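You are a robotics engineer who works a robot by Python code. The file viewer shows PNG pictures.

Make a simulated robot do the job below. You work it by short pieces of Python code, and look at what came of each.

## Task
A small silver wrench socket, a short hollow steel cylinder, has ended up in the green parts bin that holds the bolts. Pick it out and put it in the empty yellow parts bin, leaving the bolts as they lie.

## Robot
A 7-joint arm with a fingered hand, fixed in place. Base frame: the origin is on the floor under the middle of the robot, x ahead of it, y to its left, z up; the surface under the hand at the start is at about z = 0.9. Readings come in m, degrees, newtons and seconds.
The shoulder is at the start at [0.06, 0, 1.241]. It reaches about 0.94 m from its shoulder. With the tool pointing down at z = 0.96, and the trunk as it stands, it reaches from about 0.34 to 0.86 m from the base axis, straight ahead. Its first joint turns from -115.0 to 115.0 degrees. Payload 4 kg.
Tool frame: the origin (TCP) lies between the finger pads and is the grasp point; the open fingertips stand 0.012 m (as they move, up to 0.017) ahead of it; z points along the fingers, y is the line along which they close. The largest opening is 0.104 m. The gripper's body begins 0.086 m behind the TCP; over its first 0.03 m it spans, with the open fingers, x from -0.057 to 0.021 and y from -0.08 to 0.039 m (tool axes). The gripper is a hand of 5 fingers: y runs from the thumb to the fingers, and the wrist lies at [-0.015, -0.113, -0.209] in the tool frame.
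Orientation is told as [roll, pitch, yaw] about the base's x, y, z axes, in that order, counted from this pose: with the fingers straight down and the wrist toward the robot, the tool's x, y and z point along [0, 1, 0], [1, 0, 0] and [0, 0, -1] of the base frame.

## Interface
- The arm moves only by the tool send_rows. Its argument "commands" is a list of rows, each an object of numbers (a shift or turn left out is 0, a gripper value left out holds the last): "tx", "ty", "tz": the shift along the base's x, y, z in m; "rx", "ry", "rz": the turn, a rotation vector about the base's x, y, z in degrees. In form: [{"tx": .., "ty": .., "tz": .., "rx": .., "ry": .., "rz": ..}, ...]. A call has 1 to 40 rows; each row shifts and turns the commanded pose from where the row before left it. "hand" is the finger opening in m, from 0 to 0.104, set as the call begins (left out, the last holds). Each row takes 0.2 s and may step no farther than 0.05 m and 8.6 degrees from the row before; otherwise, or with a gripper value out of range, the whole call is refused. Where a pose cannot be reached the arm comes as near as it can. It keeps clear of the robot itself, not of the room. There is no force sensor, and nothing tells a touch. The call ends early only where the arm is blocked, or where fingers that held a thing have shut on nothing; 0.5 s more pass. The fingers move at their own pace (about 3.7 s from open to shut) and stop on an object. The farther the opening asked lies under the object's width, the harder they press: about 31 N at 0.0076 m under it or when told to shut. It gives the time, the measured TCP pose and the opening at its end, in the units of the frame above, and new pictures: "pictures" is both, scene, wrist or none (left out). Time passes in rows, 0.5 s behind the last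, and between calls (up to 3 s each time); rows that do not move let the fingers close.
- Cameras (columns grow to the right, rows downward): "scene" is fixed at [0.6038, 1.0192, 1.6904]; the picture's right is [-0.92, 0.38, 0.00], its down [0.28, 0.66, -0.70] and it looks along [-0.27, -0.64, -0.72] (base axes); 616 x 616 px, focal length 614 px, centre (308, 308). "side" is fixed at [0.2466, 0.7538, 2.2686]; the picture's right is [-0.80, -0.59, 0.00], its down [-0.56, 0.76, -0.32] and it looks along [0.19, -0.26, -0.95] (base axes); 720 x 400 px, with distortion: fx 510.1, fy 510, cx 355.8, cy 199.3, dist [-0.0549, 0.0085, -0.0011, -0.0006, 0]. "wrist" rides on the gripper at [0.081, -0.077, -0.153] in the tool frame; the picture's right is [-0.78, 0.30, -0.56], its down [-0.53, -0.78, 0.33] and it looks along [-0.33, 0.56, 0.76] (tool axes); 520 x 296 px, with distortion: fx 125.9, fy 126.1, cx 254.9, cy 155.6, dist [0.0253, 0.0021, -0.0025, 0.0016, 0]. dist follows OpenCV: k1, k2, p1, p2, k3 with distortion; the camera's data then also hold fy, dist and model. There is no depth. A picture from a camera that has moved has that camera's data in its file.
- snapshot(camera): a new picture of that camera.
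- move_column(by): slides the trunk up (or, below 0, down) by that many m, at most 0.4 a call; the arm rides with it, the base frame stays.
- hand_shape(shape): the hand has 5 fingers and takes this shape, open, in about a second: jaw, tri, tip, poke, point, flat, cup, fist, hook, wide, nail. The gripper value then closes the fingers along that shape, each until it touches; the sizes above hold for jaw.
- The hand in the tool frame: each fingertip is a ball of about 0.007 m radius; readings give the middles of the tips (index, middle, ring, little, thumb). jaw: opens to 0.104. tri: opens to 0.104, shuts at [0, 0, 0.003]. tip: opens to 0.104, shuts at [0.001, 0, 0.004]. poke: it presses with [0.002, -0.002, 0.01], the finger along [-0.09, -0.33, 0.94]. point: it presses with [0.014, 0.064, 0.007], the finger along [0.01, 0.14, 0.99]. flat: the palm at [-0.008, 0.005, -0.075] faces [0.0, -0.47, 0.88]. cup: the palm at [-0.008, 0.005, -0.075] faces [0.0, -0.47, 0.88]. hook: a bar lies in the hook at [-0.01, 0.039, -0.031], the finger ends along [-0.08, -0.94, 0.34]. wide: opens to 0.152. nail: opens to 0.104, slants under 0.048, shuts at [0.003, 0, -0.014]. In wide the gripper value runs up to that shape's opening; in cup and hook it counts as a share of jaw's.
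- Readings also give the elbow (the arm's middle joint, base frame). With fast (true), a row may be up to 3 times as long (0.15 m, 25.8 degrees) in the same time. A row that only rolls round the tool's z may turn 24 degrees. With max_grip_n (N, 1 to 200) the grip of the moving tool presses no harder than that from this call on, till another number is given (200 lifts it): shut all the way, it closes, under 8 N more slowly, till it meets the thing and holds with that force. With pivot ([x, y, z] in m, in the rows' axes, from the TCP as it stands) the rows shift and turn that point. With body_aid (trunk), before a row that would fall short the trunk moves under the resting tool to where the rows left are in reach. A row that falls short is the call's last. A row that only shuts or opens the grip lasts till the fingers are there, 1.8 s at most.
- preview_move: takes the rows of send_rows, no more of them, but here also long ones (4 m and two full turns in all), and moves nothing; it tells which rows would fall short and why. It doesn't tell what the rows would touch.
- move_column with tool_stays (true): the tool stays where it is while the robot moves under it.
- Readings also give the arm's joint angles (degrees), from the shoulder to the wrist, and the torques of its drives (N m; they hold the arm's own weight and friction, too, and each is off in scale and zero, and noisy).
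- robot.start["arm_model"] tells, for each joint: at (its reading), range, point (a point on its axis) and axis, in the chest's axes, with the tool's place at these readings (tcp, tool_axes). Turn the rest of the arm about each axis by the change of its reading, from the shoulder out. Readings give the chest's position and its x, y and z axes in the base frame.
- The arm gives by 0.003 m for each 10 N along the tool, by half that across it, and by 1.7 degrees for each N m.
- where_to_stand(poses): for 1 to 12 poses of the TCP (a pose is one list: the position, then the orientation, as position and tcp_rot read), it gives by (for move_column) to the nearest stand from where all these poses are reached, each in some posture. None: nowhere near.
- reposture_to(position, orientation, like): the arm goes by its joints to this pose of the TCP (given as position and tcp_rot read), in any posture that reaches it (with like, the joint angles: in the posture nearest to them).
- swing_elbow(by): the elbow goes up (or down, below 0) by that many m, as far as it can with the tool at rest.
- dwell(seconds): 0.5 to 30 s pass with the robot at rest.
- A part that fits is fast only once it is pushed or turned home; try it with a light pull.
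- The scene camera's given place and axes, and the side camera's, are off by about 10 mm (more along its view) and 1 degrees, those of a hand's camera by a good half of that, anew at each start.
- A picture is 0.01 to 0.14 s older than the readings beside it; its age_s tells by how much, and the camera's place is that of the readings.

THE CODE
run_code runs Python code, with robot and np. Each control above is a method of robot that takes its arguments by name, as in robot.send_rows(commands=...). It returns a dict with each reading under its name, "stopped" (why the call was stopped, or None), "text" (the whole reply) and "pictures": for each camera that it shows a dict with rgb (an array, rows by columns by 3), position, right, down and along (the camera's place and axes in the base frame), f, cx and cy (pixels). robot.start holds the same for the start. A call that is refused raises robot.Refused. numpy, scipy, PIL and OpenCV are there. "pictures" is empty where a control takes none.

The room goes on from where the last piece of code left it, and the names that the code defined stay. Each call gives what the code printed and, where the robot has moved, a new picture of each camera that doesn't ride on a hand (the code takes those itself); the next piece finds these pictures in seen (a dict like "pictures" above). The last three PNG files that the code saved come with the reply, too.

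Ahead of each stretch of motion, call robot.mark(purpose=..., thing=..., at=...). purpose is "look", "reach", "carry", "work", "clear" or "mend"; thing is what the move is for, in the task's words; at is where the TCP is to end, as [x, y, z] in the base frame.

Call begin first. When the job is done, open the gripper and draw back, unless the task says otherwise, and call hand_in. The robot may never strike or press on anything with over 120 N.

Request:
begin()

```text
The code runs in /workdir/runs/start0.
time_s: 0.0
position: [0.0196, 0.4803, 1.2421]
tcp_rot: [-0.1, 0.1, 0.0]
opening: 0.1036
shape: jaw
fingertips: [[0.0059, 0.0581, 0.0029], [-0.0113, 0.0592, 0.0035], [-0.0278, 0.0591, 0.0002], [-0.0438, 0.0566, -0.0192], [0.0, -0.0588, 0.0018]]
joint angles: [-101.9, 26.0, 9.0, 81.4, -38.2, 88.4, 116.9]
joint torques: [-0.32, -17.82, 1.27, -7.41, -0.89, 0.43, -0.02]
elbow: [0.0273, 0.149, 1.5564]
trunk travel left (down, up): [-0.821, 0.169]
chest position: [-0.0002, 0.0029, 1.2402]
chest axes: [[1.0, 0.0004, 0.0004], [-0.0004, 1.0, -0.0021], [-0.0004, 0.0021, 1.0]]
at 0 s; pictures: scene, side
```

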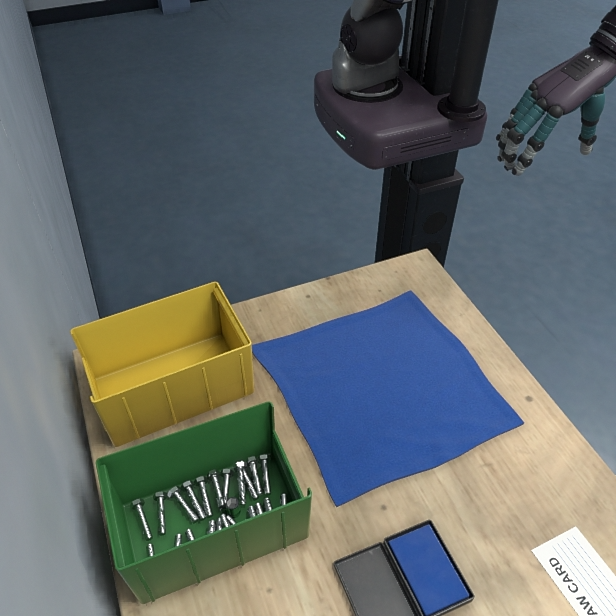

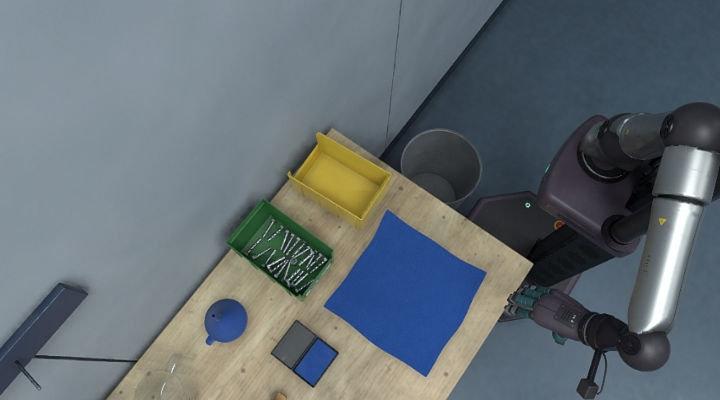

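```python
from PIL import Image
import cv2
print(robot.start.keys())
print(robot.start['arm_model'])
P=robot.start['pictures']
for k,v in P.items():
    print(k,{a:b for a,b in v.items() if a!='rgb'})
def crop(p,box,s,name):
    im=Image.fromarray(p['rgb'] if isinstance(p,dict) else p).crop(box)
    im=im.resize((im.width*s,im.height*s),Image.BICUBIC); im.save(name)
crop(P['scene'],(85,390,325,616),5,'a.png')
crop(P['side'],(215,185,345,310),8,'b.png')
w=robot.snapshot(camera='wrist')
print(w['text'])
crop(w['pictures']['wrist'],(0,0,520,296),2,'c.png')
```

```text
dict_keys(['stopped', 'text', 'time_s', 'position', 'tcp_rot', 'opening', 'shape', 'fingertips', 'joint angles', 'joint torques', 'elbow', 'trunk travel left (down, up)', 'chest position', 'chest axes', 'pictures', 'arm_model'])
{'at': [-101.89, 26.01, 8.97, 81.36, -38.25, 88.44, 116.94], 'range': [[-112.0, 112.0], [-18.0, 155.0], [-147.0, 147.0], [2.0, 152.0], [-164.0, 164.0], [-115.0, 115.0], [-172.0, 172.0]], 'point': [[0.0604, -0.0024, -0.0999], [0.0604, -0.0026, 0.0001], [0.051, 0.0422, 0.0946], [0.0289, 0.1469, 0.315], [-0.0097, 0.2468, 0.2824], [-0.0919, 0.4591, 0.2131], [-0.0498, 0.4593, 0.1571]], 'axis': [[-0.0004, 0.0021, -1.0], [-0.9785, -0.206, -0.0001], [-0.09, 0.4271, 0.8997], [-0.9377, -0.3408, 0.068], [-0.3454, 0.8922, -0.2911], [-0.7125, -0.4512, -0.5374], [0.6012, 0.0024, -0.7991]], 'slides': [False, False, False, False, False, False, False], 'tcp': [0.0214, 0.4747, 0.0038], 'tool_axes': [[0.0003, 1.0, 0.0032], [1.0, -0.0003, -0.0008], [-0.0008, 0.0032, -1.0]]}
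scene {'position': array([0.6038, 1.0192, 1.6904]), 'right': array([-0.9234,  0.3837,  0.    ]), 'down': array([ 0.2758,  0.6638, -0.6952]), 'along': array([-0.2668, -0.642 , -0.7188]), 'f': 614.2, 'cx': 308.0, 'cy': 308.0, 'age_s': 0.099}
wrist {'position': array([-0.0559,  0.562 ,  1.3952]), 'right': array([ 0.2972, -0.7746,  0.5583]), 'down': array([-0.7762, -0.5365, -0.3311]), 'along': array([ 0.5561, -0.335 , -0.7606]), 'f': 125.9, 'cx': 254.9, 'cy': 155.6, 'fy': 126.1, 'dist': array([ 0.0253,  0.0021, -0.0025,  0.0016,  0.    ]), 'model': 'radial', 'age_s': 0.041}
side {'position': array([0.2466, 0.7538, 2.2686]), 'right': array([-0.8039, -0.5948,  0.    ]), 'down': array([-0.5635,  0.7617, -0.3198]), 'along': array([ 0.1902, -0.2571, -0.9475]), 'f': 510.1, 'cx': 355.8, 'cy': 199.3, 'fy': 510.0, 'dist': array([-0.0549,  0.0085, -0.0011, -0.0006,  0.    ]), 'model': 'radial', 'age_s': 0.097}
taken
at 0 s; pictures: a.png, b.png, c.png
```

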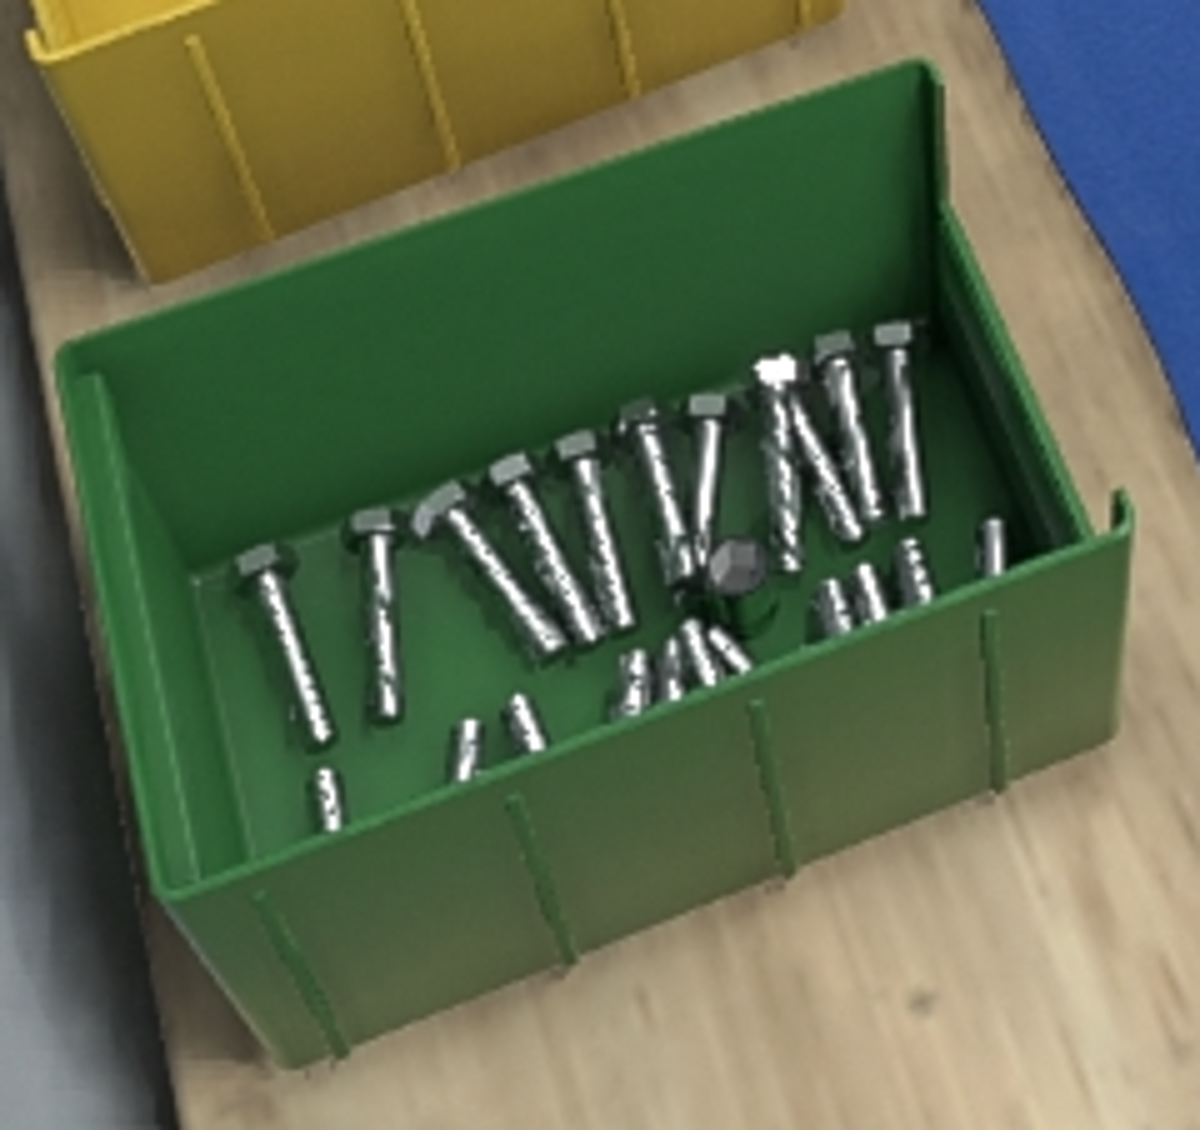

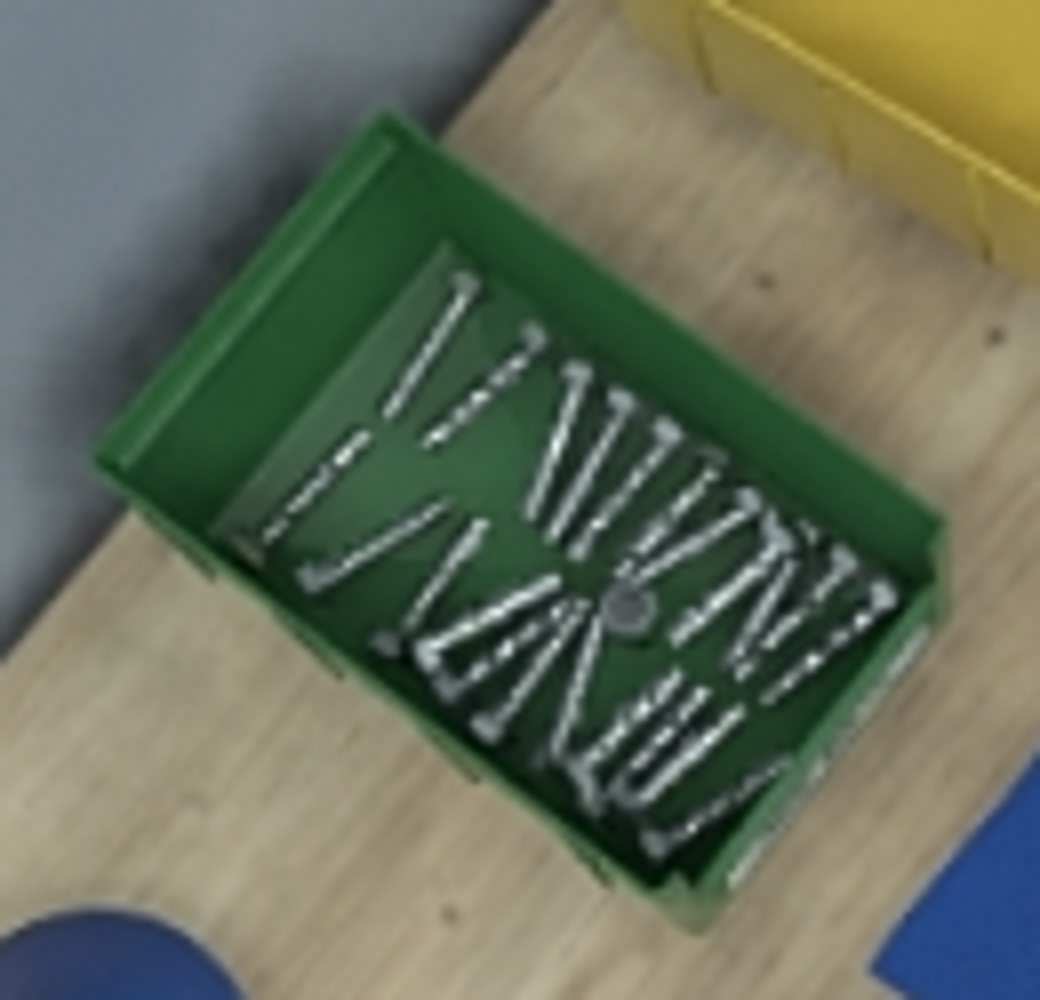

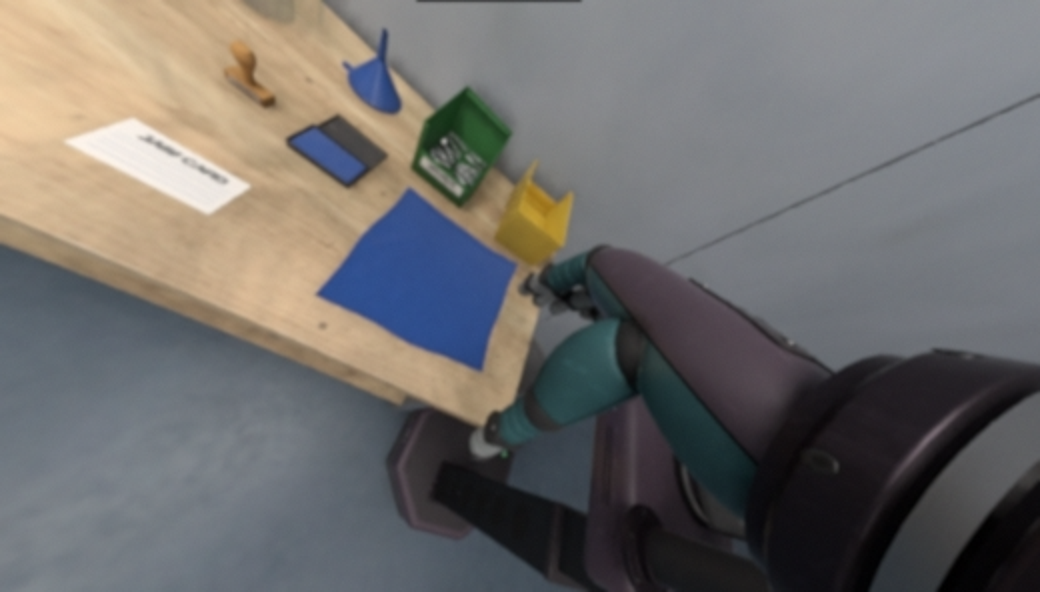

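```python
def K(p): return np.array([[p['f'],0,p['cx']],[0,p.get('fy',p['f']),p['cy']],[0,0,1.]])
def Rm(p): return np.array([p['right'],p['down'],p['along']])
def D(p): return np.array(p.get('dist',np.zeros(5)),float)
def ray(p,uv):
    n=cv2.undistortPoints(np.array([[uv]],float),K(p),D(p))[0,0]
    d=Rm(p).T@np.array([n[0],n[1],1.]); return np.array(p['position'],float),d/np.linalg.norm(d)
def proj(p,X):
    X=np.atleast_2d(np.array(X,float)); Xc=(X-p['position'])@Rm(p).T
    return cv2.projectPoints(Xc,np.zeros(3),np.zeros(3),K(p),D(p))[0][:,0]
def onz(p,uv,z):
    o,d=ray(p,uv); return o+d*(z-o[2])/d[2]
def tri(*obs):
    A=np.zeros((3,3));b=np.zeros(3);rs=[]
    for p,uv in obs:
        o,d=ray(p,uv);M=np.eye(3)-np.outer(d,d);A+=M;b+=M@o;rs.append((o,M))
    X=np.linalg.solve(A,b); return X,[round(float(np.linalg.norm(M@(X-o))),4) for o,M in rs]
np.set_printoptions(precision=4,suppress=True)
sc=lambda u,v:(85+(u+.5)/5-.5,390+(v+.5)/5-.5)
sd=lambda u,v:(215+(u+.5)/8-.5,185+(v+.5)/8-.5)
S,Sd=P['scene'],P['side']
pts={'socket top':(sc(736,566),sd(628,607)),
'back -y top':(sc(62,350),sd(385,115)),
'back +y top':(sc(168,900),sd(95,465)),
'front -y top':(sc(925,62),sd(943,520)),
'front +y top':(sc(1125,525),sd(683,912)),
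'floor back -y':(sc(192,575),sd(447,242)),
'bolt1 head':(sc(262,560),sd(462,283)),
'bolt1 tip':(sc(320,738),sd(390,415)),
'boltN head':(sc(893,333),sd(882,595)),
'boltN tip':(sc(912,515),sd(768,700)),
}
for k,(a,b) in pts.items(): print(k,tri((S,a),(Sd,b)))
for k,a,b in [('cloth1',(252,346),(388,209)),('cloth2',(411,291),(486,271)),('cloth3',(523,423),(425,376)),('cloth4',(336,505),(324,305)),('table',(428,249),(533,264))]:
    print(k,tri((S,a),(Sd,b)))
crop(P['scene'],(205,475,260,530),18,'a.png')
crop(P['scene'],(60,270,270,460),5,'b.png')
crop(P['side'],(275,120,405,240),8,'c.png')
```

```text
socket top (array([0.5501, 0.6271, 0.9207]), [0.0008, 0.0008])
back -y top (array([0.6935, 0.5567, 1.0151]), [0.0002, 0.0002])
back +y top (array([0.6937, 0.7011, 1.0137]), [0.0009, 0.0009])
front -y top (array([0.4666, 0.5553, 1.0121]), [0.0, 0.0])
front +y top (array([0.4623, 0.6964, 0.9993]), [0.0051, 0.0051])
floor back -y (array([0.6871, 0.5617, 0.8998]), [0.0005, 0.0005])
bolt1 head (array([0.668 , 0.5725, 0.9143]), [0.0004, 0.0004])
bolt1 tip (array([0.6637, 0.6214, 0.9008]), [0.0015, 0.0015])
boltN head (array([0.4861, 0.5715, 0.9106]), [0.001, 0.001])
boltN tip (array([0.498 , 0.621 , 0.8985]), [0.002, 0.002])
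cloth1 (array([0.4312, 0.3498, 0.8901]), [0.0017, 0.0017])
cloth2 (array([0.1125, 0.3348, 0.8884]), [0.0013, 0.0013])
cloth3 (array([0.0953, 0.6587, 0.8898]), [0.0013, 0.0013])
cloth4 (array([0.4152, 0.6693, 0.8879]), [0.0011, 0.0011])
table (array([0.0173, 0.2381, 0.883 ]), [0.0, 0.0])
at 0 s; pictures: a.png, b.png, c.png
```

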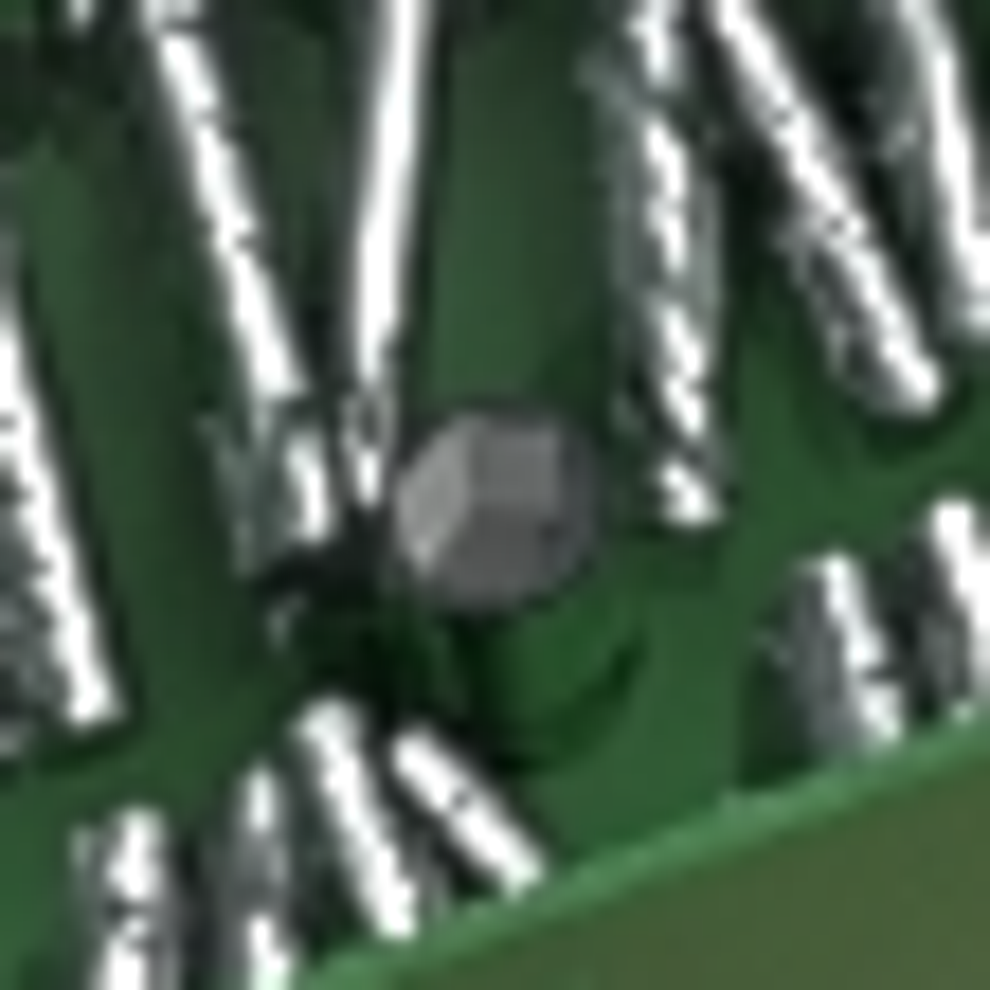

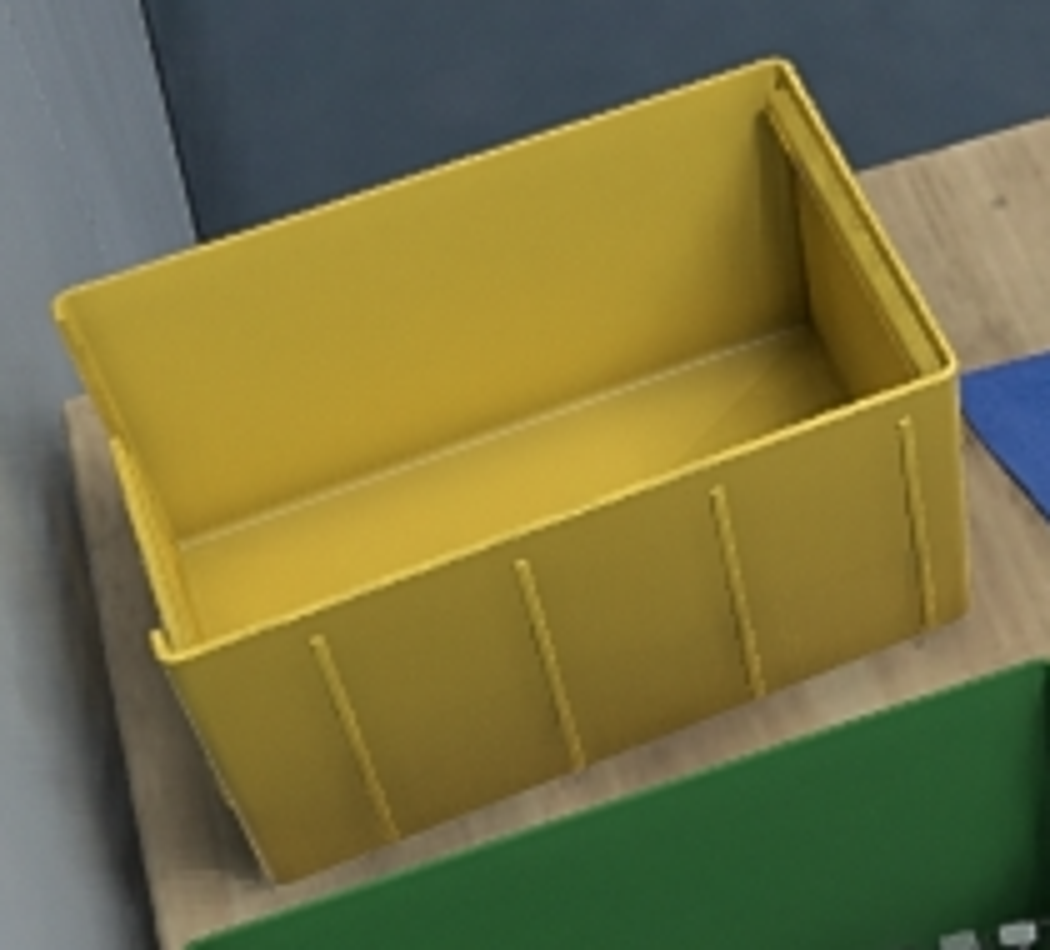

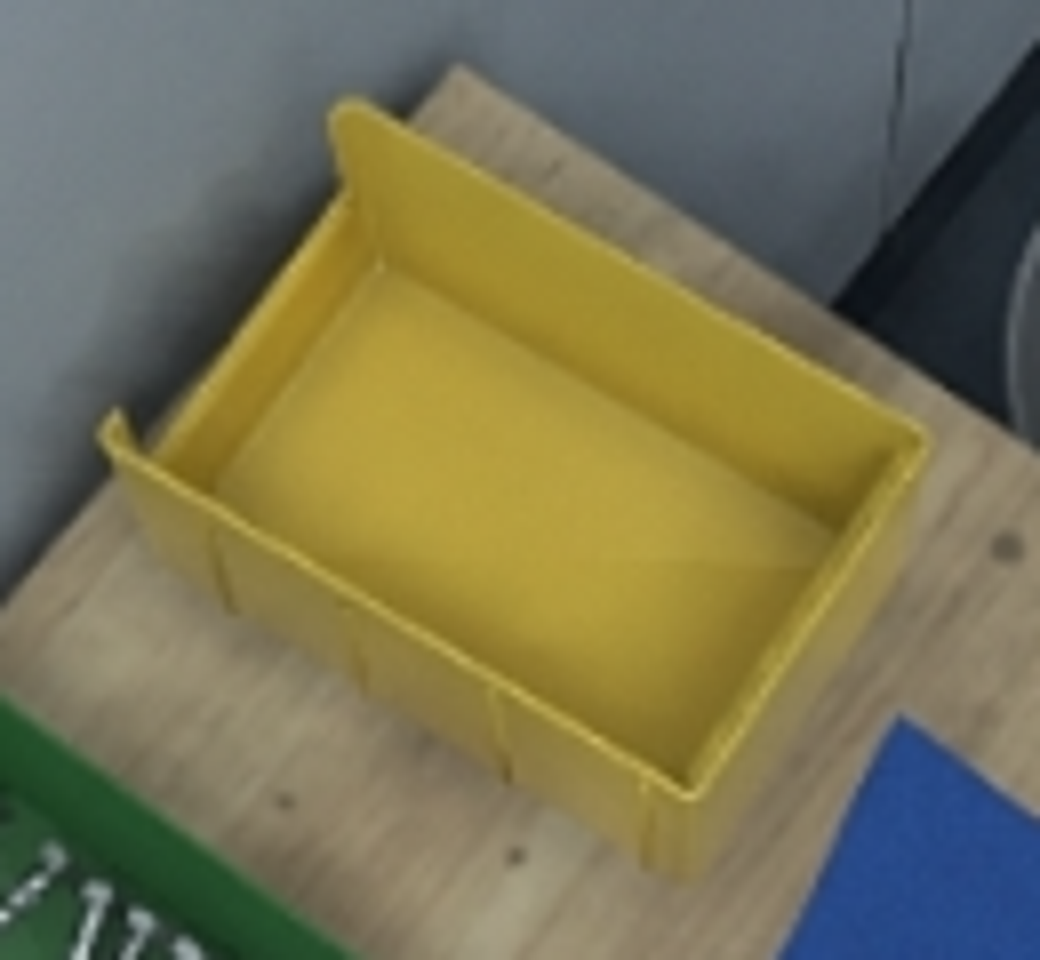

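```python
sc2=lambda u,v:(60+(u+.5)/5-.5,270+(v+.5)/5-.5)
sd2=lambda u,v:(275+(u+.5)/8-.5,120+(v+.5)/8-.5)
ypts={'y +x -y':(sc2(60,302),sd2(347,103)),'y -x -y':(sc2(783,60),sd2(925,435)),'y -x +y':(sc2(953,370),sd2(692,797)),'y +x +y':(sc2(168,660),sd2(103,440)),
'floor +x -y':(sc2(178,548),sd2(381,266)),'table corner':(sc2(63,402),sd2(458,63)),'knot':(sc2(1000,202),sd2(1007,548))}
for k,(a,b) in ypts.items(): print(k,tri((S,a),(Sd,b)))
for yaw in (0,10,20):
    print(yaw,robot.where_to_stand(poses=[[0.55,0.627,1.08,0,0,yaw],[0.55,0.627,0.915,0,0,yaw],[0.57,0.39,1.08,0,0,yaw],[0.57,0.39,0.915,0,0,yaw]])['text'])
p0=np.array(robot.start['position'])
d=np.array([0.55,0.627,1.08])-p0
print(robot.preview_move(commands=[dict(tx=d[0],ty=d[1],tz=d[2]),dict(tz=-0.165)])['text'])
from scipy.spatial.transform import Rotation as Rot
R0=np.array([[0,1,0],[1,0,0],[0,0,-1.]]).T
def Rtool(r): return Rot.from_euler('xyz',r['tcp_rot'],degrees=True).as_matrix()@R0
def tips(r): return np.array(r['position'])+np.array(r['fingertips'])@Rtool(r).T
from PIL import ImageDraw
def over(p,box,s,name,X=None,lines=None,rad=4):
    im=Image.fromarray(p['rgb']).crop(box); im=im.resize((im.width*s,im.height*s),Image.BICUBIC); dr=ImageDraw.Draw(im)
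    f=lambda X:(proj(p,X)-np.array(box[:2])+.5)*s-.5
    if X is not None:
        for u,v in f(X): dr.ellipse((u-rad,v-rad,u+rad,v+rad),outline='red')
    for L in lines or []:
        dr.line([tuple(q) for q in f(L)],fill='red')
    im.save(name)
over(S,(485,80,616,190),8,'a.png',tips(robot.start))
over(Sd,(495,270,625,400),8,'b.png',tips(robot.start))
over(P['wrist'],(200,110,340,250),7,'c.png',tips(robot.start))
```

```text
y +x -y (array([0.6946, 0.3204, 1.0126]), [0.0011, 0.0011])
y -x -y (array([0.4665, 0.303 , 1.0134]), [0.0012, 0.0012])
y -x +y (array([0.4566, 0.4476, 1.0114]), [0.0007, 0.0007])
y +x +y (array([0.6845, 0.4654, 1.0139]), [0.0002, 0.0002])
floor +x -y (array([0.6883, 0.3232, 0.8929]), [0.0004, 0.0004])
table corner (array([0.7163, 0.2392, 0.8875]), [0.0009, 0.0009])
knot (array([0.417 , 0.3066, 0.9411]), [0.0198, 0.0198])
0 by: None
10 by: None
20 by: None
would fall short: row 1, 2 (row 1: joint 4 at its end (1 is at the shoulder); short by 0.025 m and 0.0 degrees; no clear posture reaches the last pose from here; it does with the tool turned by [30.0, 0.0, 0.0] degrees about the base axes; with body_aid the robot looks for a place from which the rows are in reach)
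fingertips at the last pose, as now bent (base frame): [[0.609, 0.631, 0.913], [0.61, 0.614, 0.912], [0.61, 0.597, 0.916], [0.608, 0.582, 0.935], [0.492, 0.625, 0.914]]
at 0 s; pictures: scene, side, a.png, b.png, c.png
```

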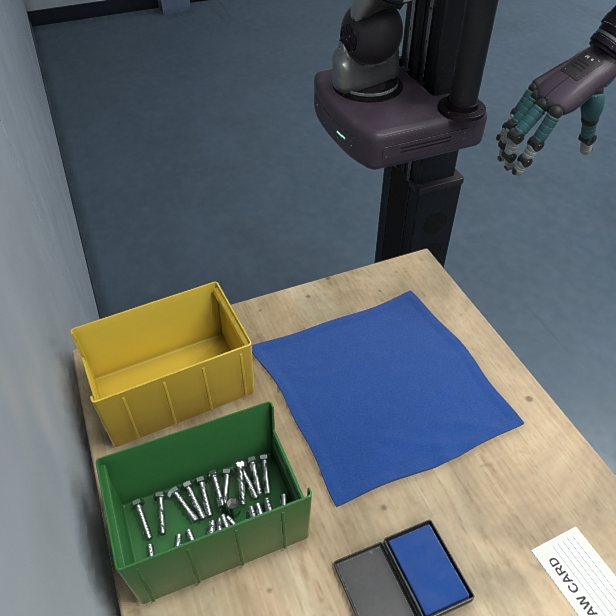

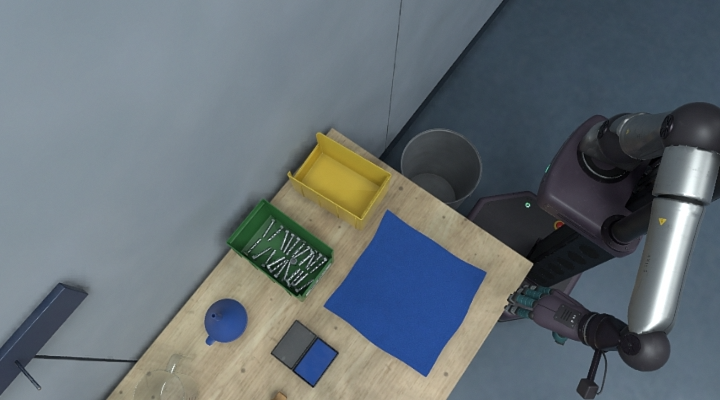

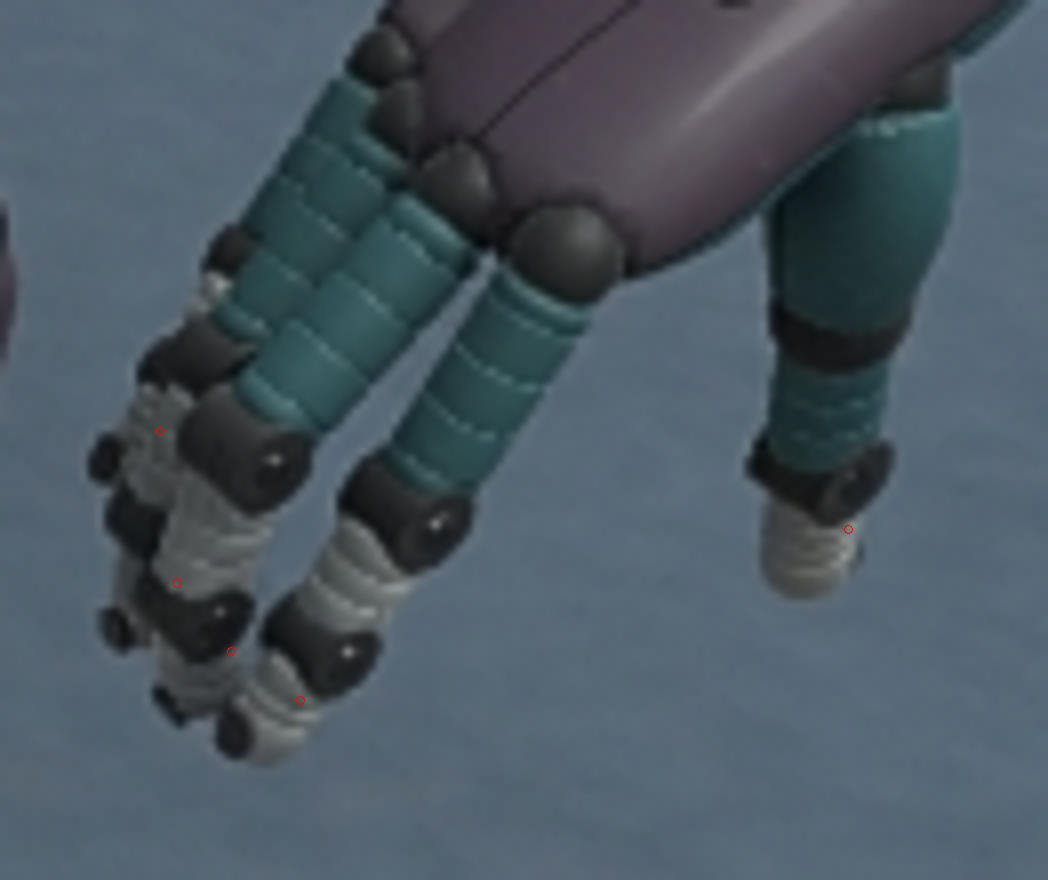

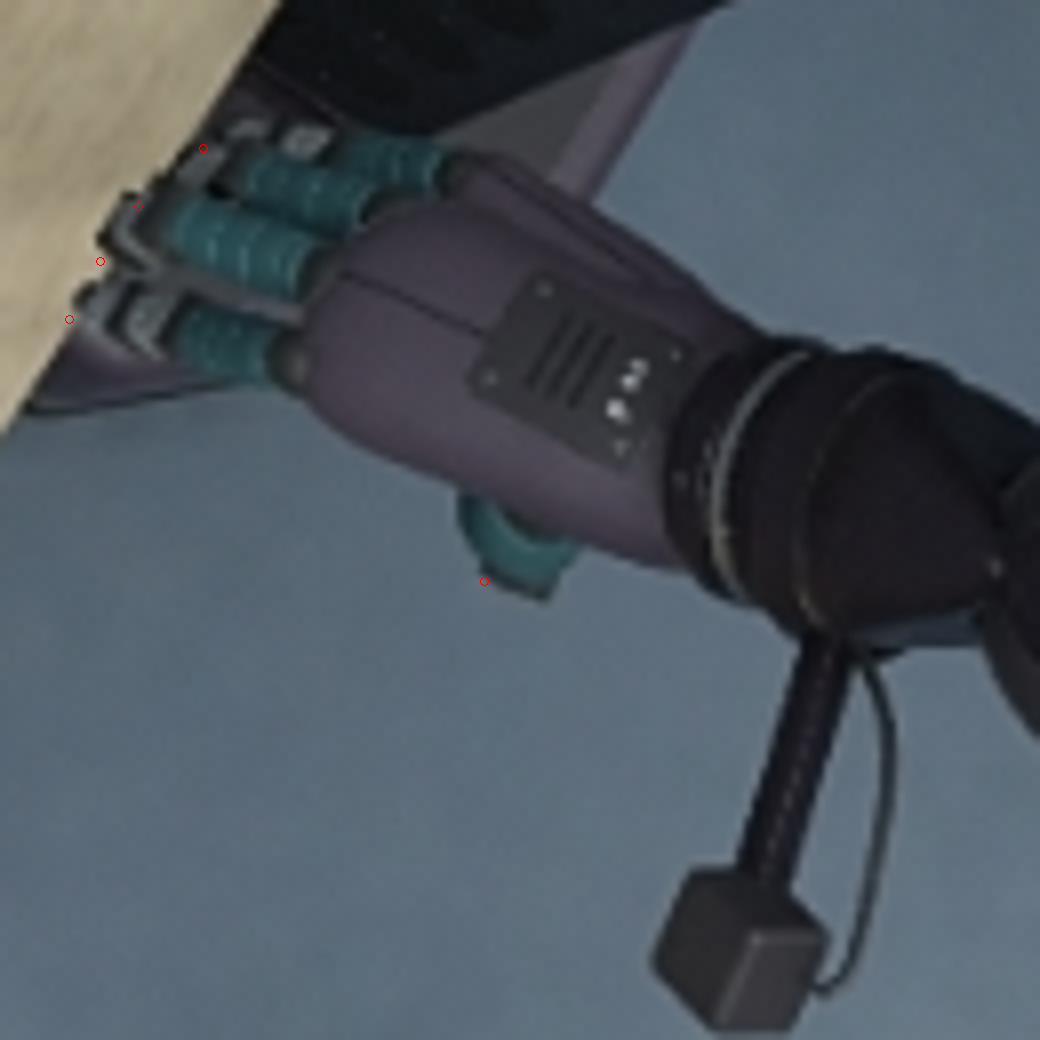

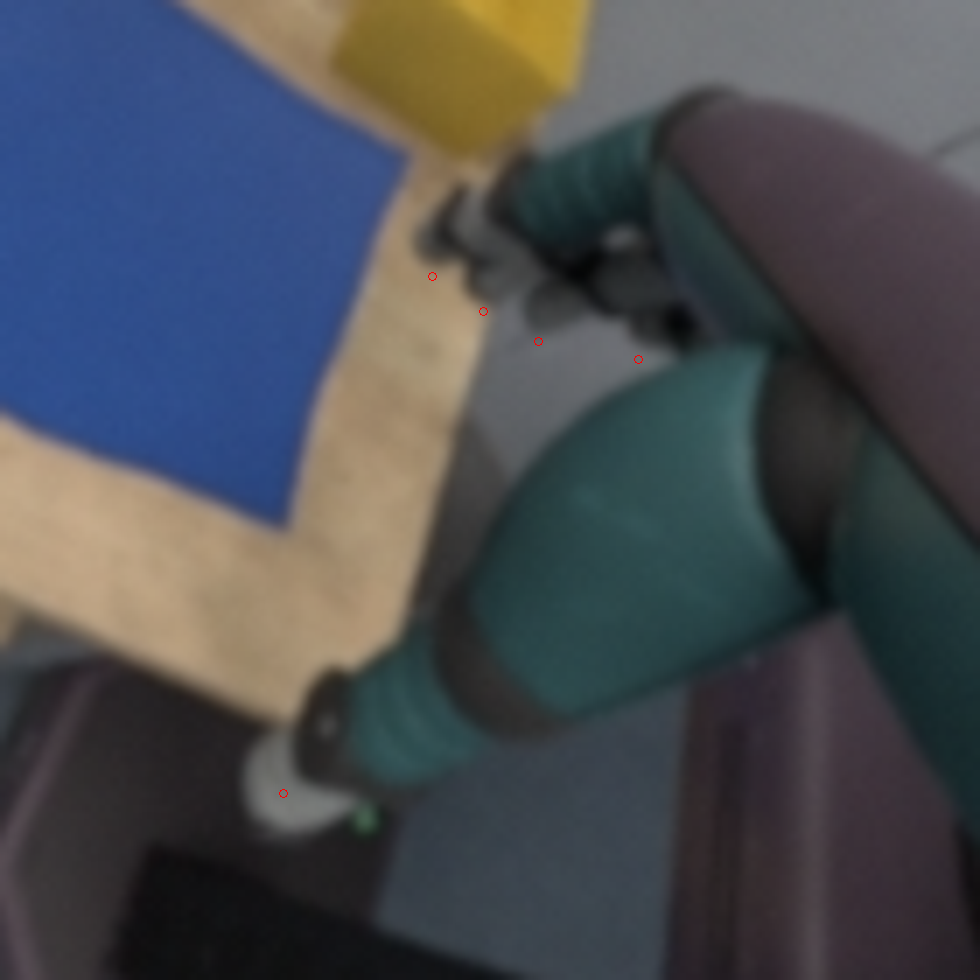

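```python
def Rof(e): return Rot.from_euler('xyz',e,degrees=True)
sh=np.array([0.06,0,1.241]); wr=np.array([-0.015,-0.113,-0.209])
for e in ([0,0,30],[0,-5,30],[-4,-6,30],[-4,-7,30],[-5,-6,35],[-5,-5,40]):
    R=Rof(e).as_matrix()@R0
    ds=[np.linalg.norm(np.array([0.55,0.627,z])+R@wr-sh) for z in (1.08,0.92)]
    rv=Rof(e).as_rotvec(degrees=True)
    t=robot.preview_move(commands=[dict(tx=d[0],ty=d[1],tz=d[2],rx=rv[0],ry=rv[1],rz=rv[2]),dict(tz=-0.16)])['text']
    print(e,np.round(ds,3),'up axis',-R[:,2],t[:230].split('\n')[0])
crop(P['wrist'],(140,0,320,230),5,'a.png')
crop(P['side'],(520,90,720,400),4,'b.png')
```

```text
[0, 0, 30] [0.688 0.695] up axis [-0. -0.  1.] every row is in reach
[0, -5, 30] [0.671 0.681] up axis [-0.0755 -0.0436  0.9962] every row is in reach
[-4, -6, 30] [0.674 0.684] up axis [-0.1252  0.0083  0.9921] every row is in reach
[-4, -7, 30] [0.671 0.682] up axis [-0.1402 -0.0004  0.9901] every row is in reach
[-5, -6, 35] [0.671 0.681] up axis [-0.1353  0.0117  0.9907] every row is in reach
[-5, -5, 40] [0.67 0.68] up axis [-0.1225  0.011   0.9924] every row is in reach
at 0 s; pictures: scene, side, a.png, b.png
```

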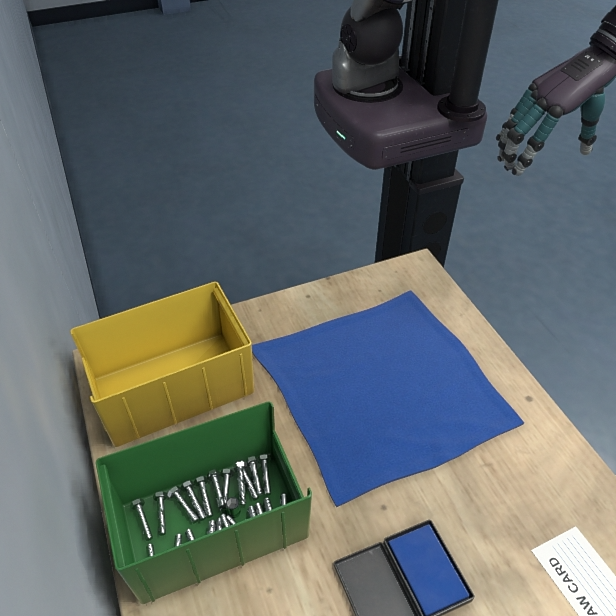

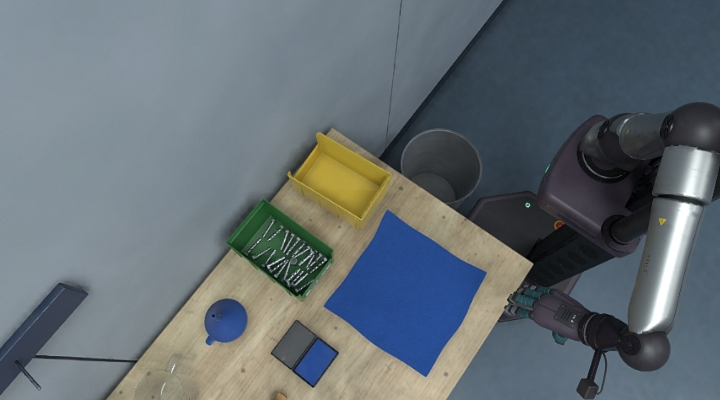

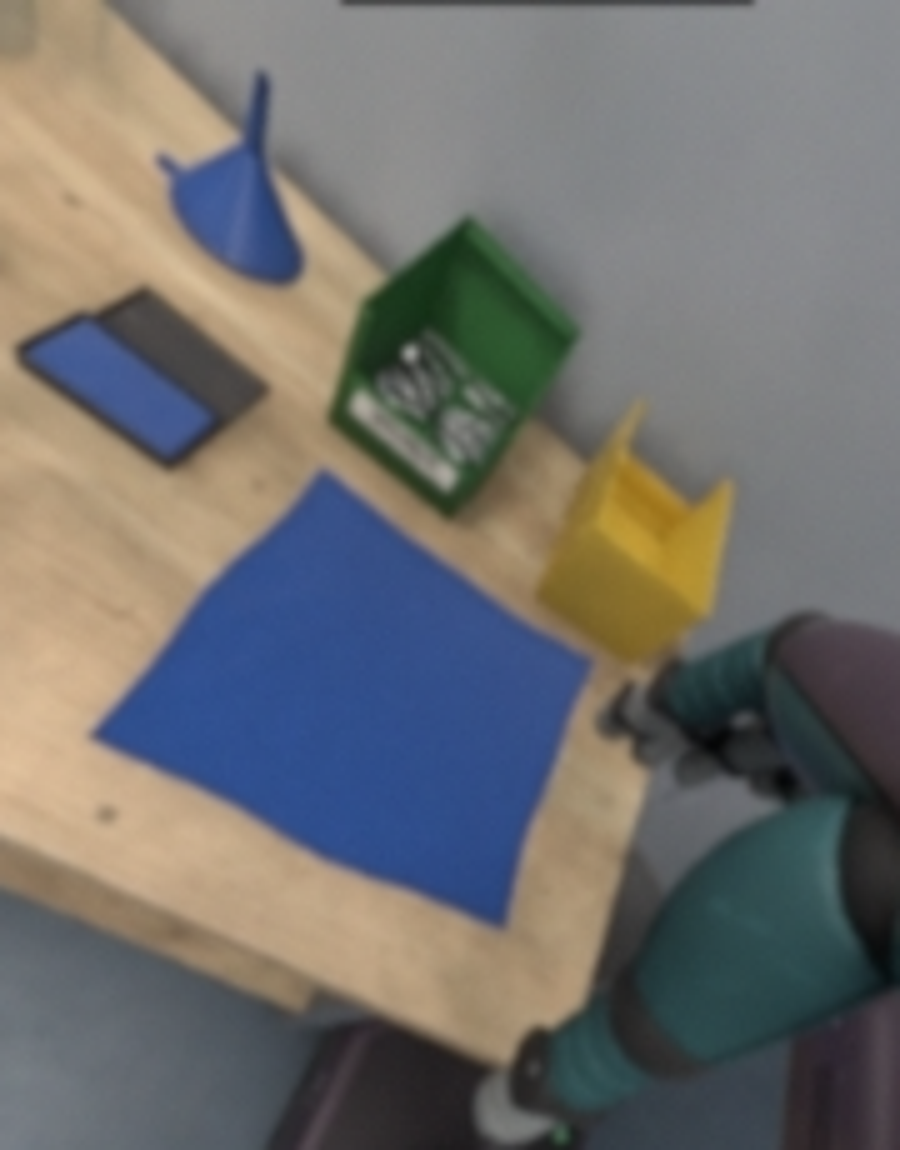

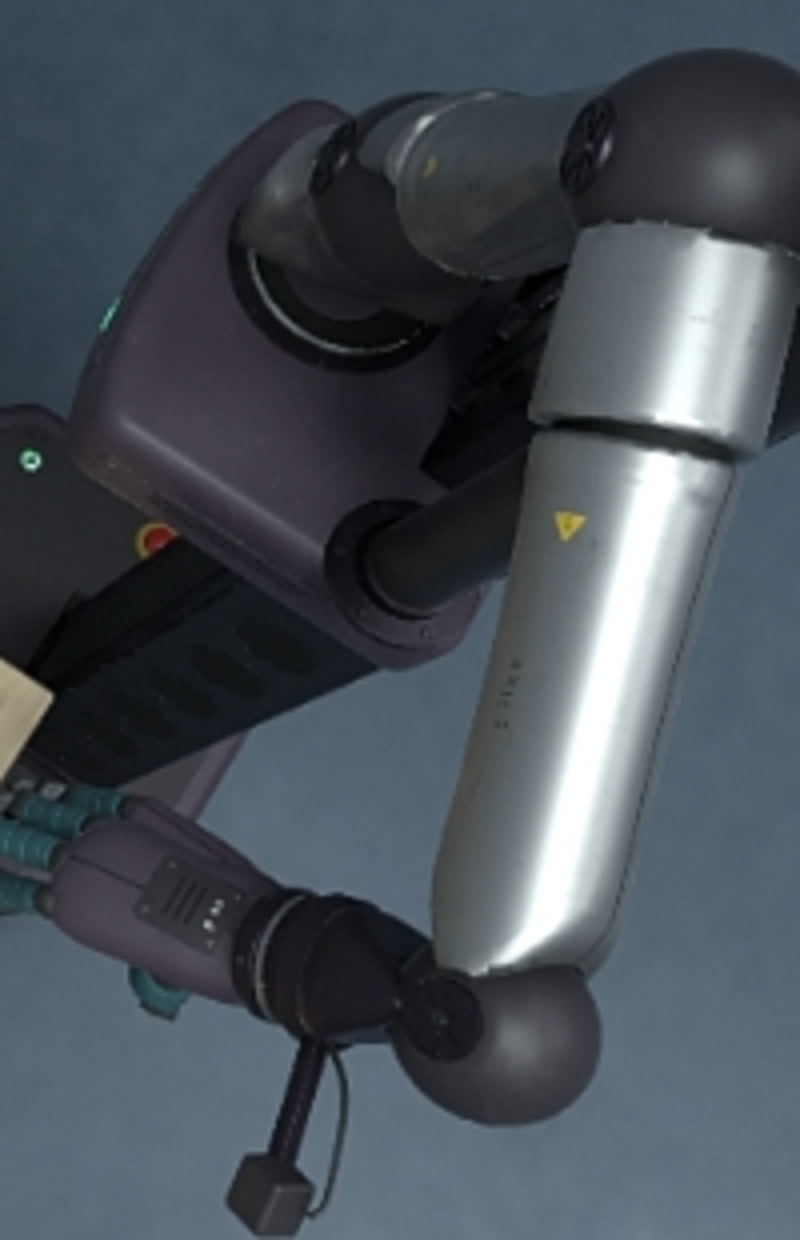

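```python
cmd={'p':np.array(robot.start['position']),'R':Rof(robot.start['tcp_rot'])}
def ease(n):
    t=np.arange(n+1)/n; return 0.5-0.5*np.cos(np.pi*t)
def rows_to(p,e,n,p0=None,Ra=None):
    p0=cmd['p'] if p0 is None else p0; Ra=cmd['R'] if Ra is None else Ra
    dp=np.array(p)-p0; rv=(Rof(e)*Ra.inv()).as_rotvec(degrees=True)
    return [dict(zip(('tx','ty','tz','rx','ry','rz'),map(float,np.r_[dp*s,rv*s]))) for s in np.diff(ease(n))]
def go(p,e,n,**kw):
    r=robot.send_rows(commands=rows_to(p,e,n),**kw)
    cmd['p']=np.array(p,float);cmd['R']=Rof(e); print(r['text']); return r
E=[-4,-6,30]; H=[0.542,0.626,1.065]
print(robot.preview_move(commands=rows_to(H,E,20))['text'])
robot.mark(purpose='reach',thing='silver wrench socket',at=H)
r0=robot.hand_shape(shape='tri'); print(r0['text'])
r1=go(H,E,20,hand=0.04,pictures='wrist')
W1=r1['pictures']['wrist']
over(W1,(130,40,370,260),5,'a.png',np.vstack([tips(r1),[0.5501,0.6271,0.9207]]))
```

```text
every row is in reach
fingertips at the last pose, as now bent (base frame): [[0.591, 0.659, 1.069], [0.6, 0.644, 1.069], [0.608, 0.63, 1.074], [0.611, 0.616, 1.094], [0.493, 0.595, 1.058]]
time_s: 0.9
position: [0.0198, 0.4803, 1.2421]
tcp_rot: [-0.1, 0.1, 0.0]
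opening: 0.1022
shape: tri
fingertips: [[0.008, 0.0588, 0.0028], [-0.0086, 0.0594, 0.0046], [-0.0248, -0.0084, -0.0495], [-0.0357, -0.0086, -0.0544], [0.0, -0.0588, 0.0018]]
joint angles: [-101.9, 26.0, 9.0, 81.3, -38.3, 88.5, 116.9]
joint torques: [-0.22, -17.57, 1.05, -7.14, -0.81, 0.4, 0.01]
elbow: [0.0273, 0.149, 1.5564]
trunk travel left (down, up): [-0.821, 0.169]
chest position: [-0.0003, 0.0028, 1.2402]
chest axes: [[1.0, -0.0001, 0.0004], [0.0001, 1.0, -0.0021], [-0.0004, 0.0021, 1.0]]
time_s: 5.5
position: [0.5453, 0.6254, 1.0639]
tcp_rot: [-4.0, -6.1, 30.0]
opening: 0.0395
shape: tri
fingertips: [[0.0093, 0.0271, 0.0047], [-0.0091, 0.0275, 0.0036], [-0.0251, -0.0069, -0.0549], [-0.0365, -0.0077, -0.0606], [0.0002, -0.028, 0.0034]]
joint angles: [-53.0, 70.0, 11.3, 36.8, -47.0, 41.8, 49.4]
joint torques: [-0.14, -28.7, 1.14, -8.1, -0.69, -0.44, 0.02]
elbow: [0.2591, 0.2621, 1.36]
joints allow a turn about the tool's z of: [30.0, -60.0]
trunk travel left (down, up): [-0.821, 0.169]
chest position: [0.0017, 0.0035, 1.2411]
chest axes: [[1.0, 0.0, -0.0015], [0.0, 1.0, -0.0027], [0.0015, 0.0027, 1.0]]
at 6 s; pictures: scene, side, a.png
```

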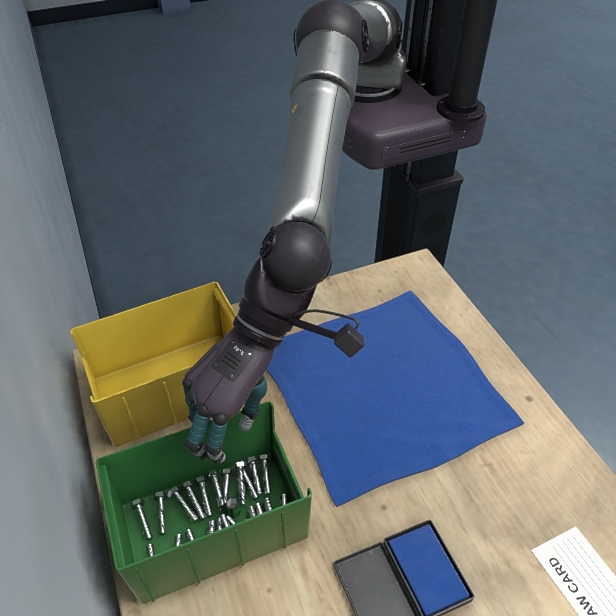

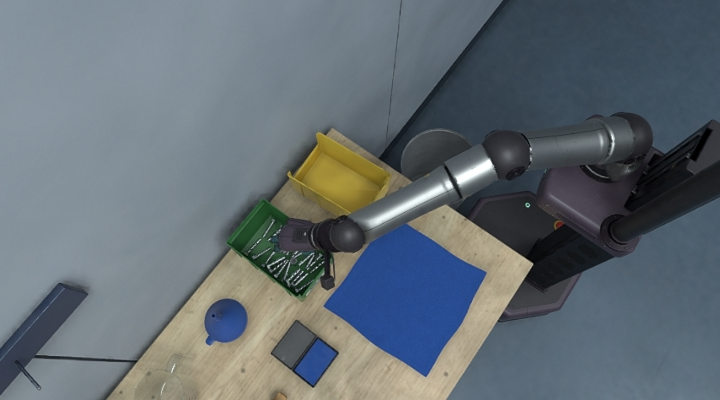

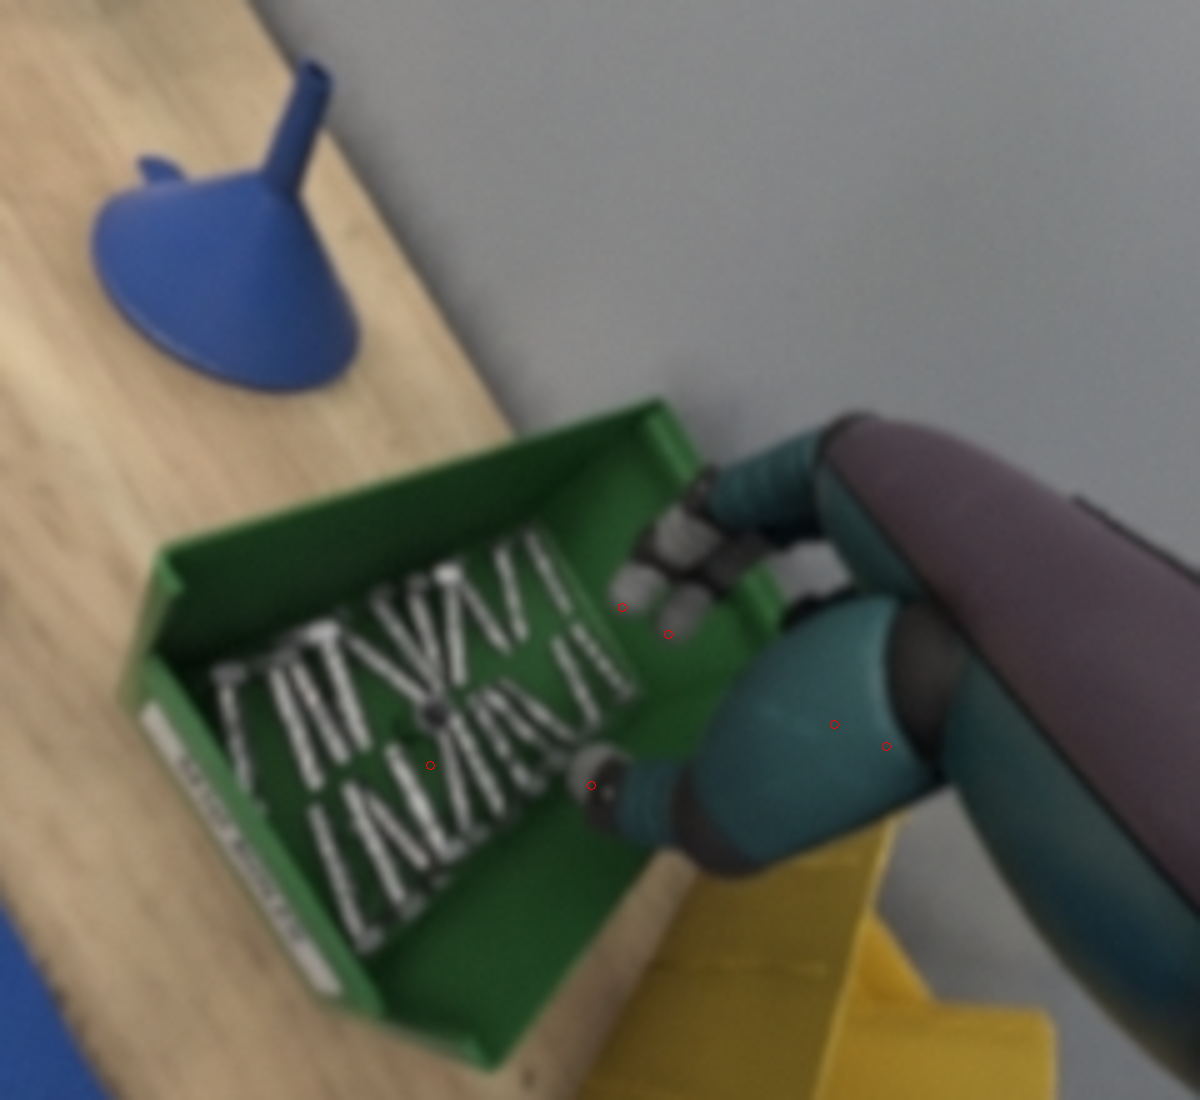

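```python
def snap(c,n=6):
    rs=[robot.snapshot(camera=c) for _ in range(n)]
    ps=[r['pictures'][c] for r in rs]
    p=dict(ps[-1]); p['rgb']=np.mean([q['rgb'] for q in ps],0).round().astype(np.uint8); return p
W1b=snap('wrist'); S1=snap('scene'); D1=snap('side')
print({a:b for a,b in W1.items() if a!='rgb'}); print({a:b for a,b in W1b.items() if a!='rgb'})
def grid(p,box,s,name,X=None,step=10,gam=0.8):
    a=(255*(p['rgb']/255.)**gam).astype(np.uint8)
    im=Image.fromarray(a).crop(box); im=im.resize((im.width*s,im.height*s),Image.BICUBIC); dr=ImageDraw.Draw(im)
    if X is not None:
        for u,v in (proj(p,X)-np.array(box[:2])+.5)*s-.5: dr.ellipse((u-3,v-3,u+3,v+3),outline='red')
    im.save(name)
XX=np.vstack([tips(r1),W1b['position']])
grid(S1,(170,310,380,480),6,'a.png',XX)
grid(D1,(255,200,365,305),10,'b.png',XX)
grid(W1b,(140,105,310,265),7,'c.png',tips(r1))
```

```text
{'position': array([0.4201, 0.6581, 1.2008]), 'right': array([ 0.5653, -0.5232,  0.6377]), 'down': array([-0.3658, -0.852 , -0.3747]), 'along': array([ 0.7393, -0.0215, -0.673 ]), 'f': 125.9, 'cx': 254.9, 'cy': 155.6, 'fy': 126.1, 'dist': array([ 0.0253,  0.0021, -0.0025,  0.0016,  0.    ]), 'model': 'radial', 'age_s': 0.042}
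{'position': array([0.4201, 0.6581, 1.2008]), 'right': array([ 0.5653, -0.5232,  0.6377]), 'down': array([-0.3658, -0.852 , -0.3747]), 'along': array([ 0.7393, -0.0215, -0.673 ]), 'f': 125.9, 'cx': 254.9, 'cy': 155.6, 'fy': 126.1, 'dist': array([ 0.0253,  0.0021, -0.0025,  0.0016,  0.    ]), 'model': 'radial', 'age_s': 0.042}
at 6 s; pictures: a.png, b.png, c.png
```

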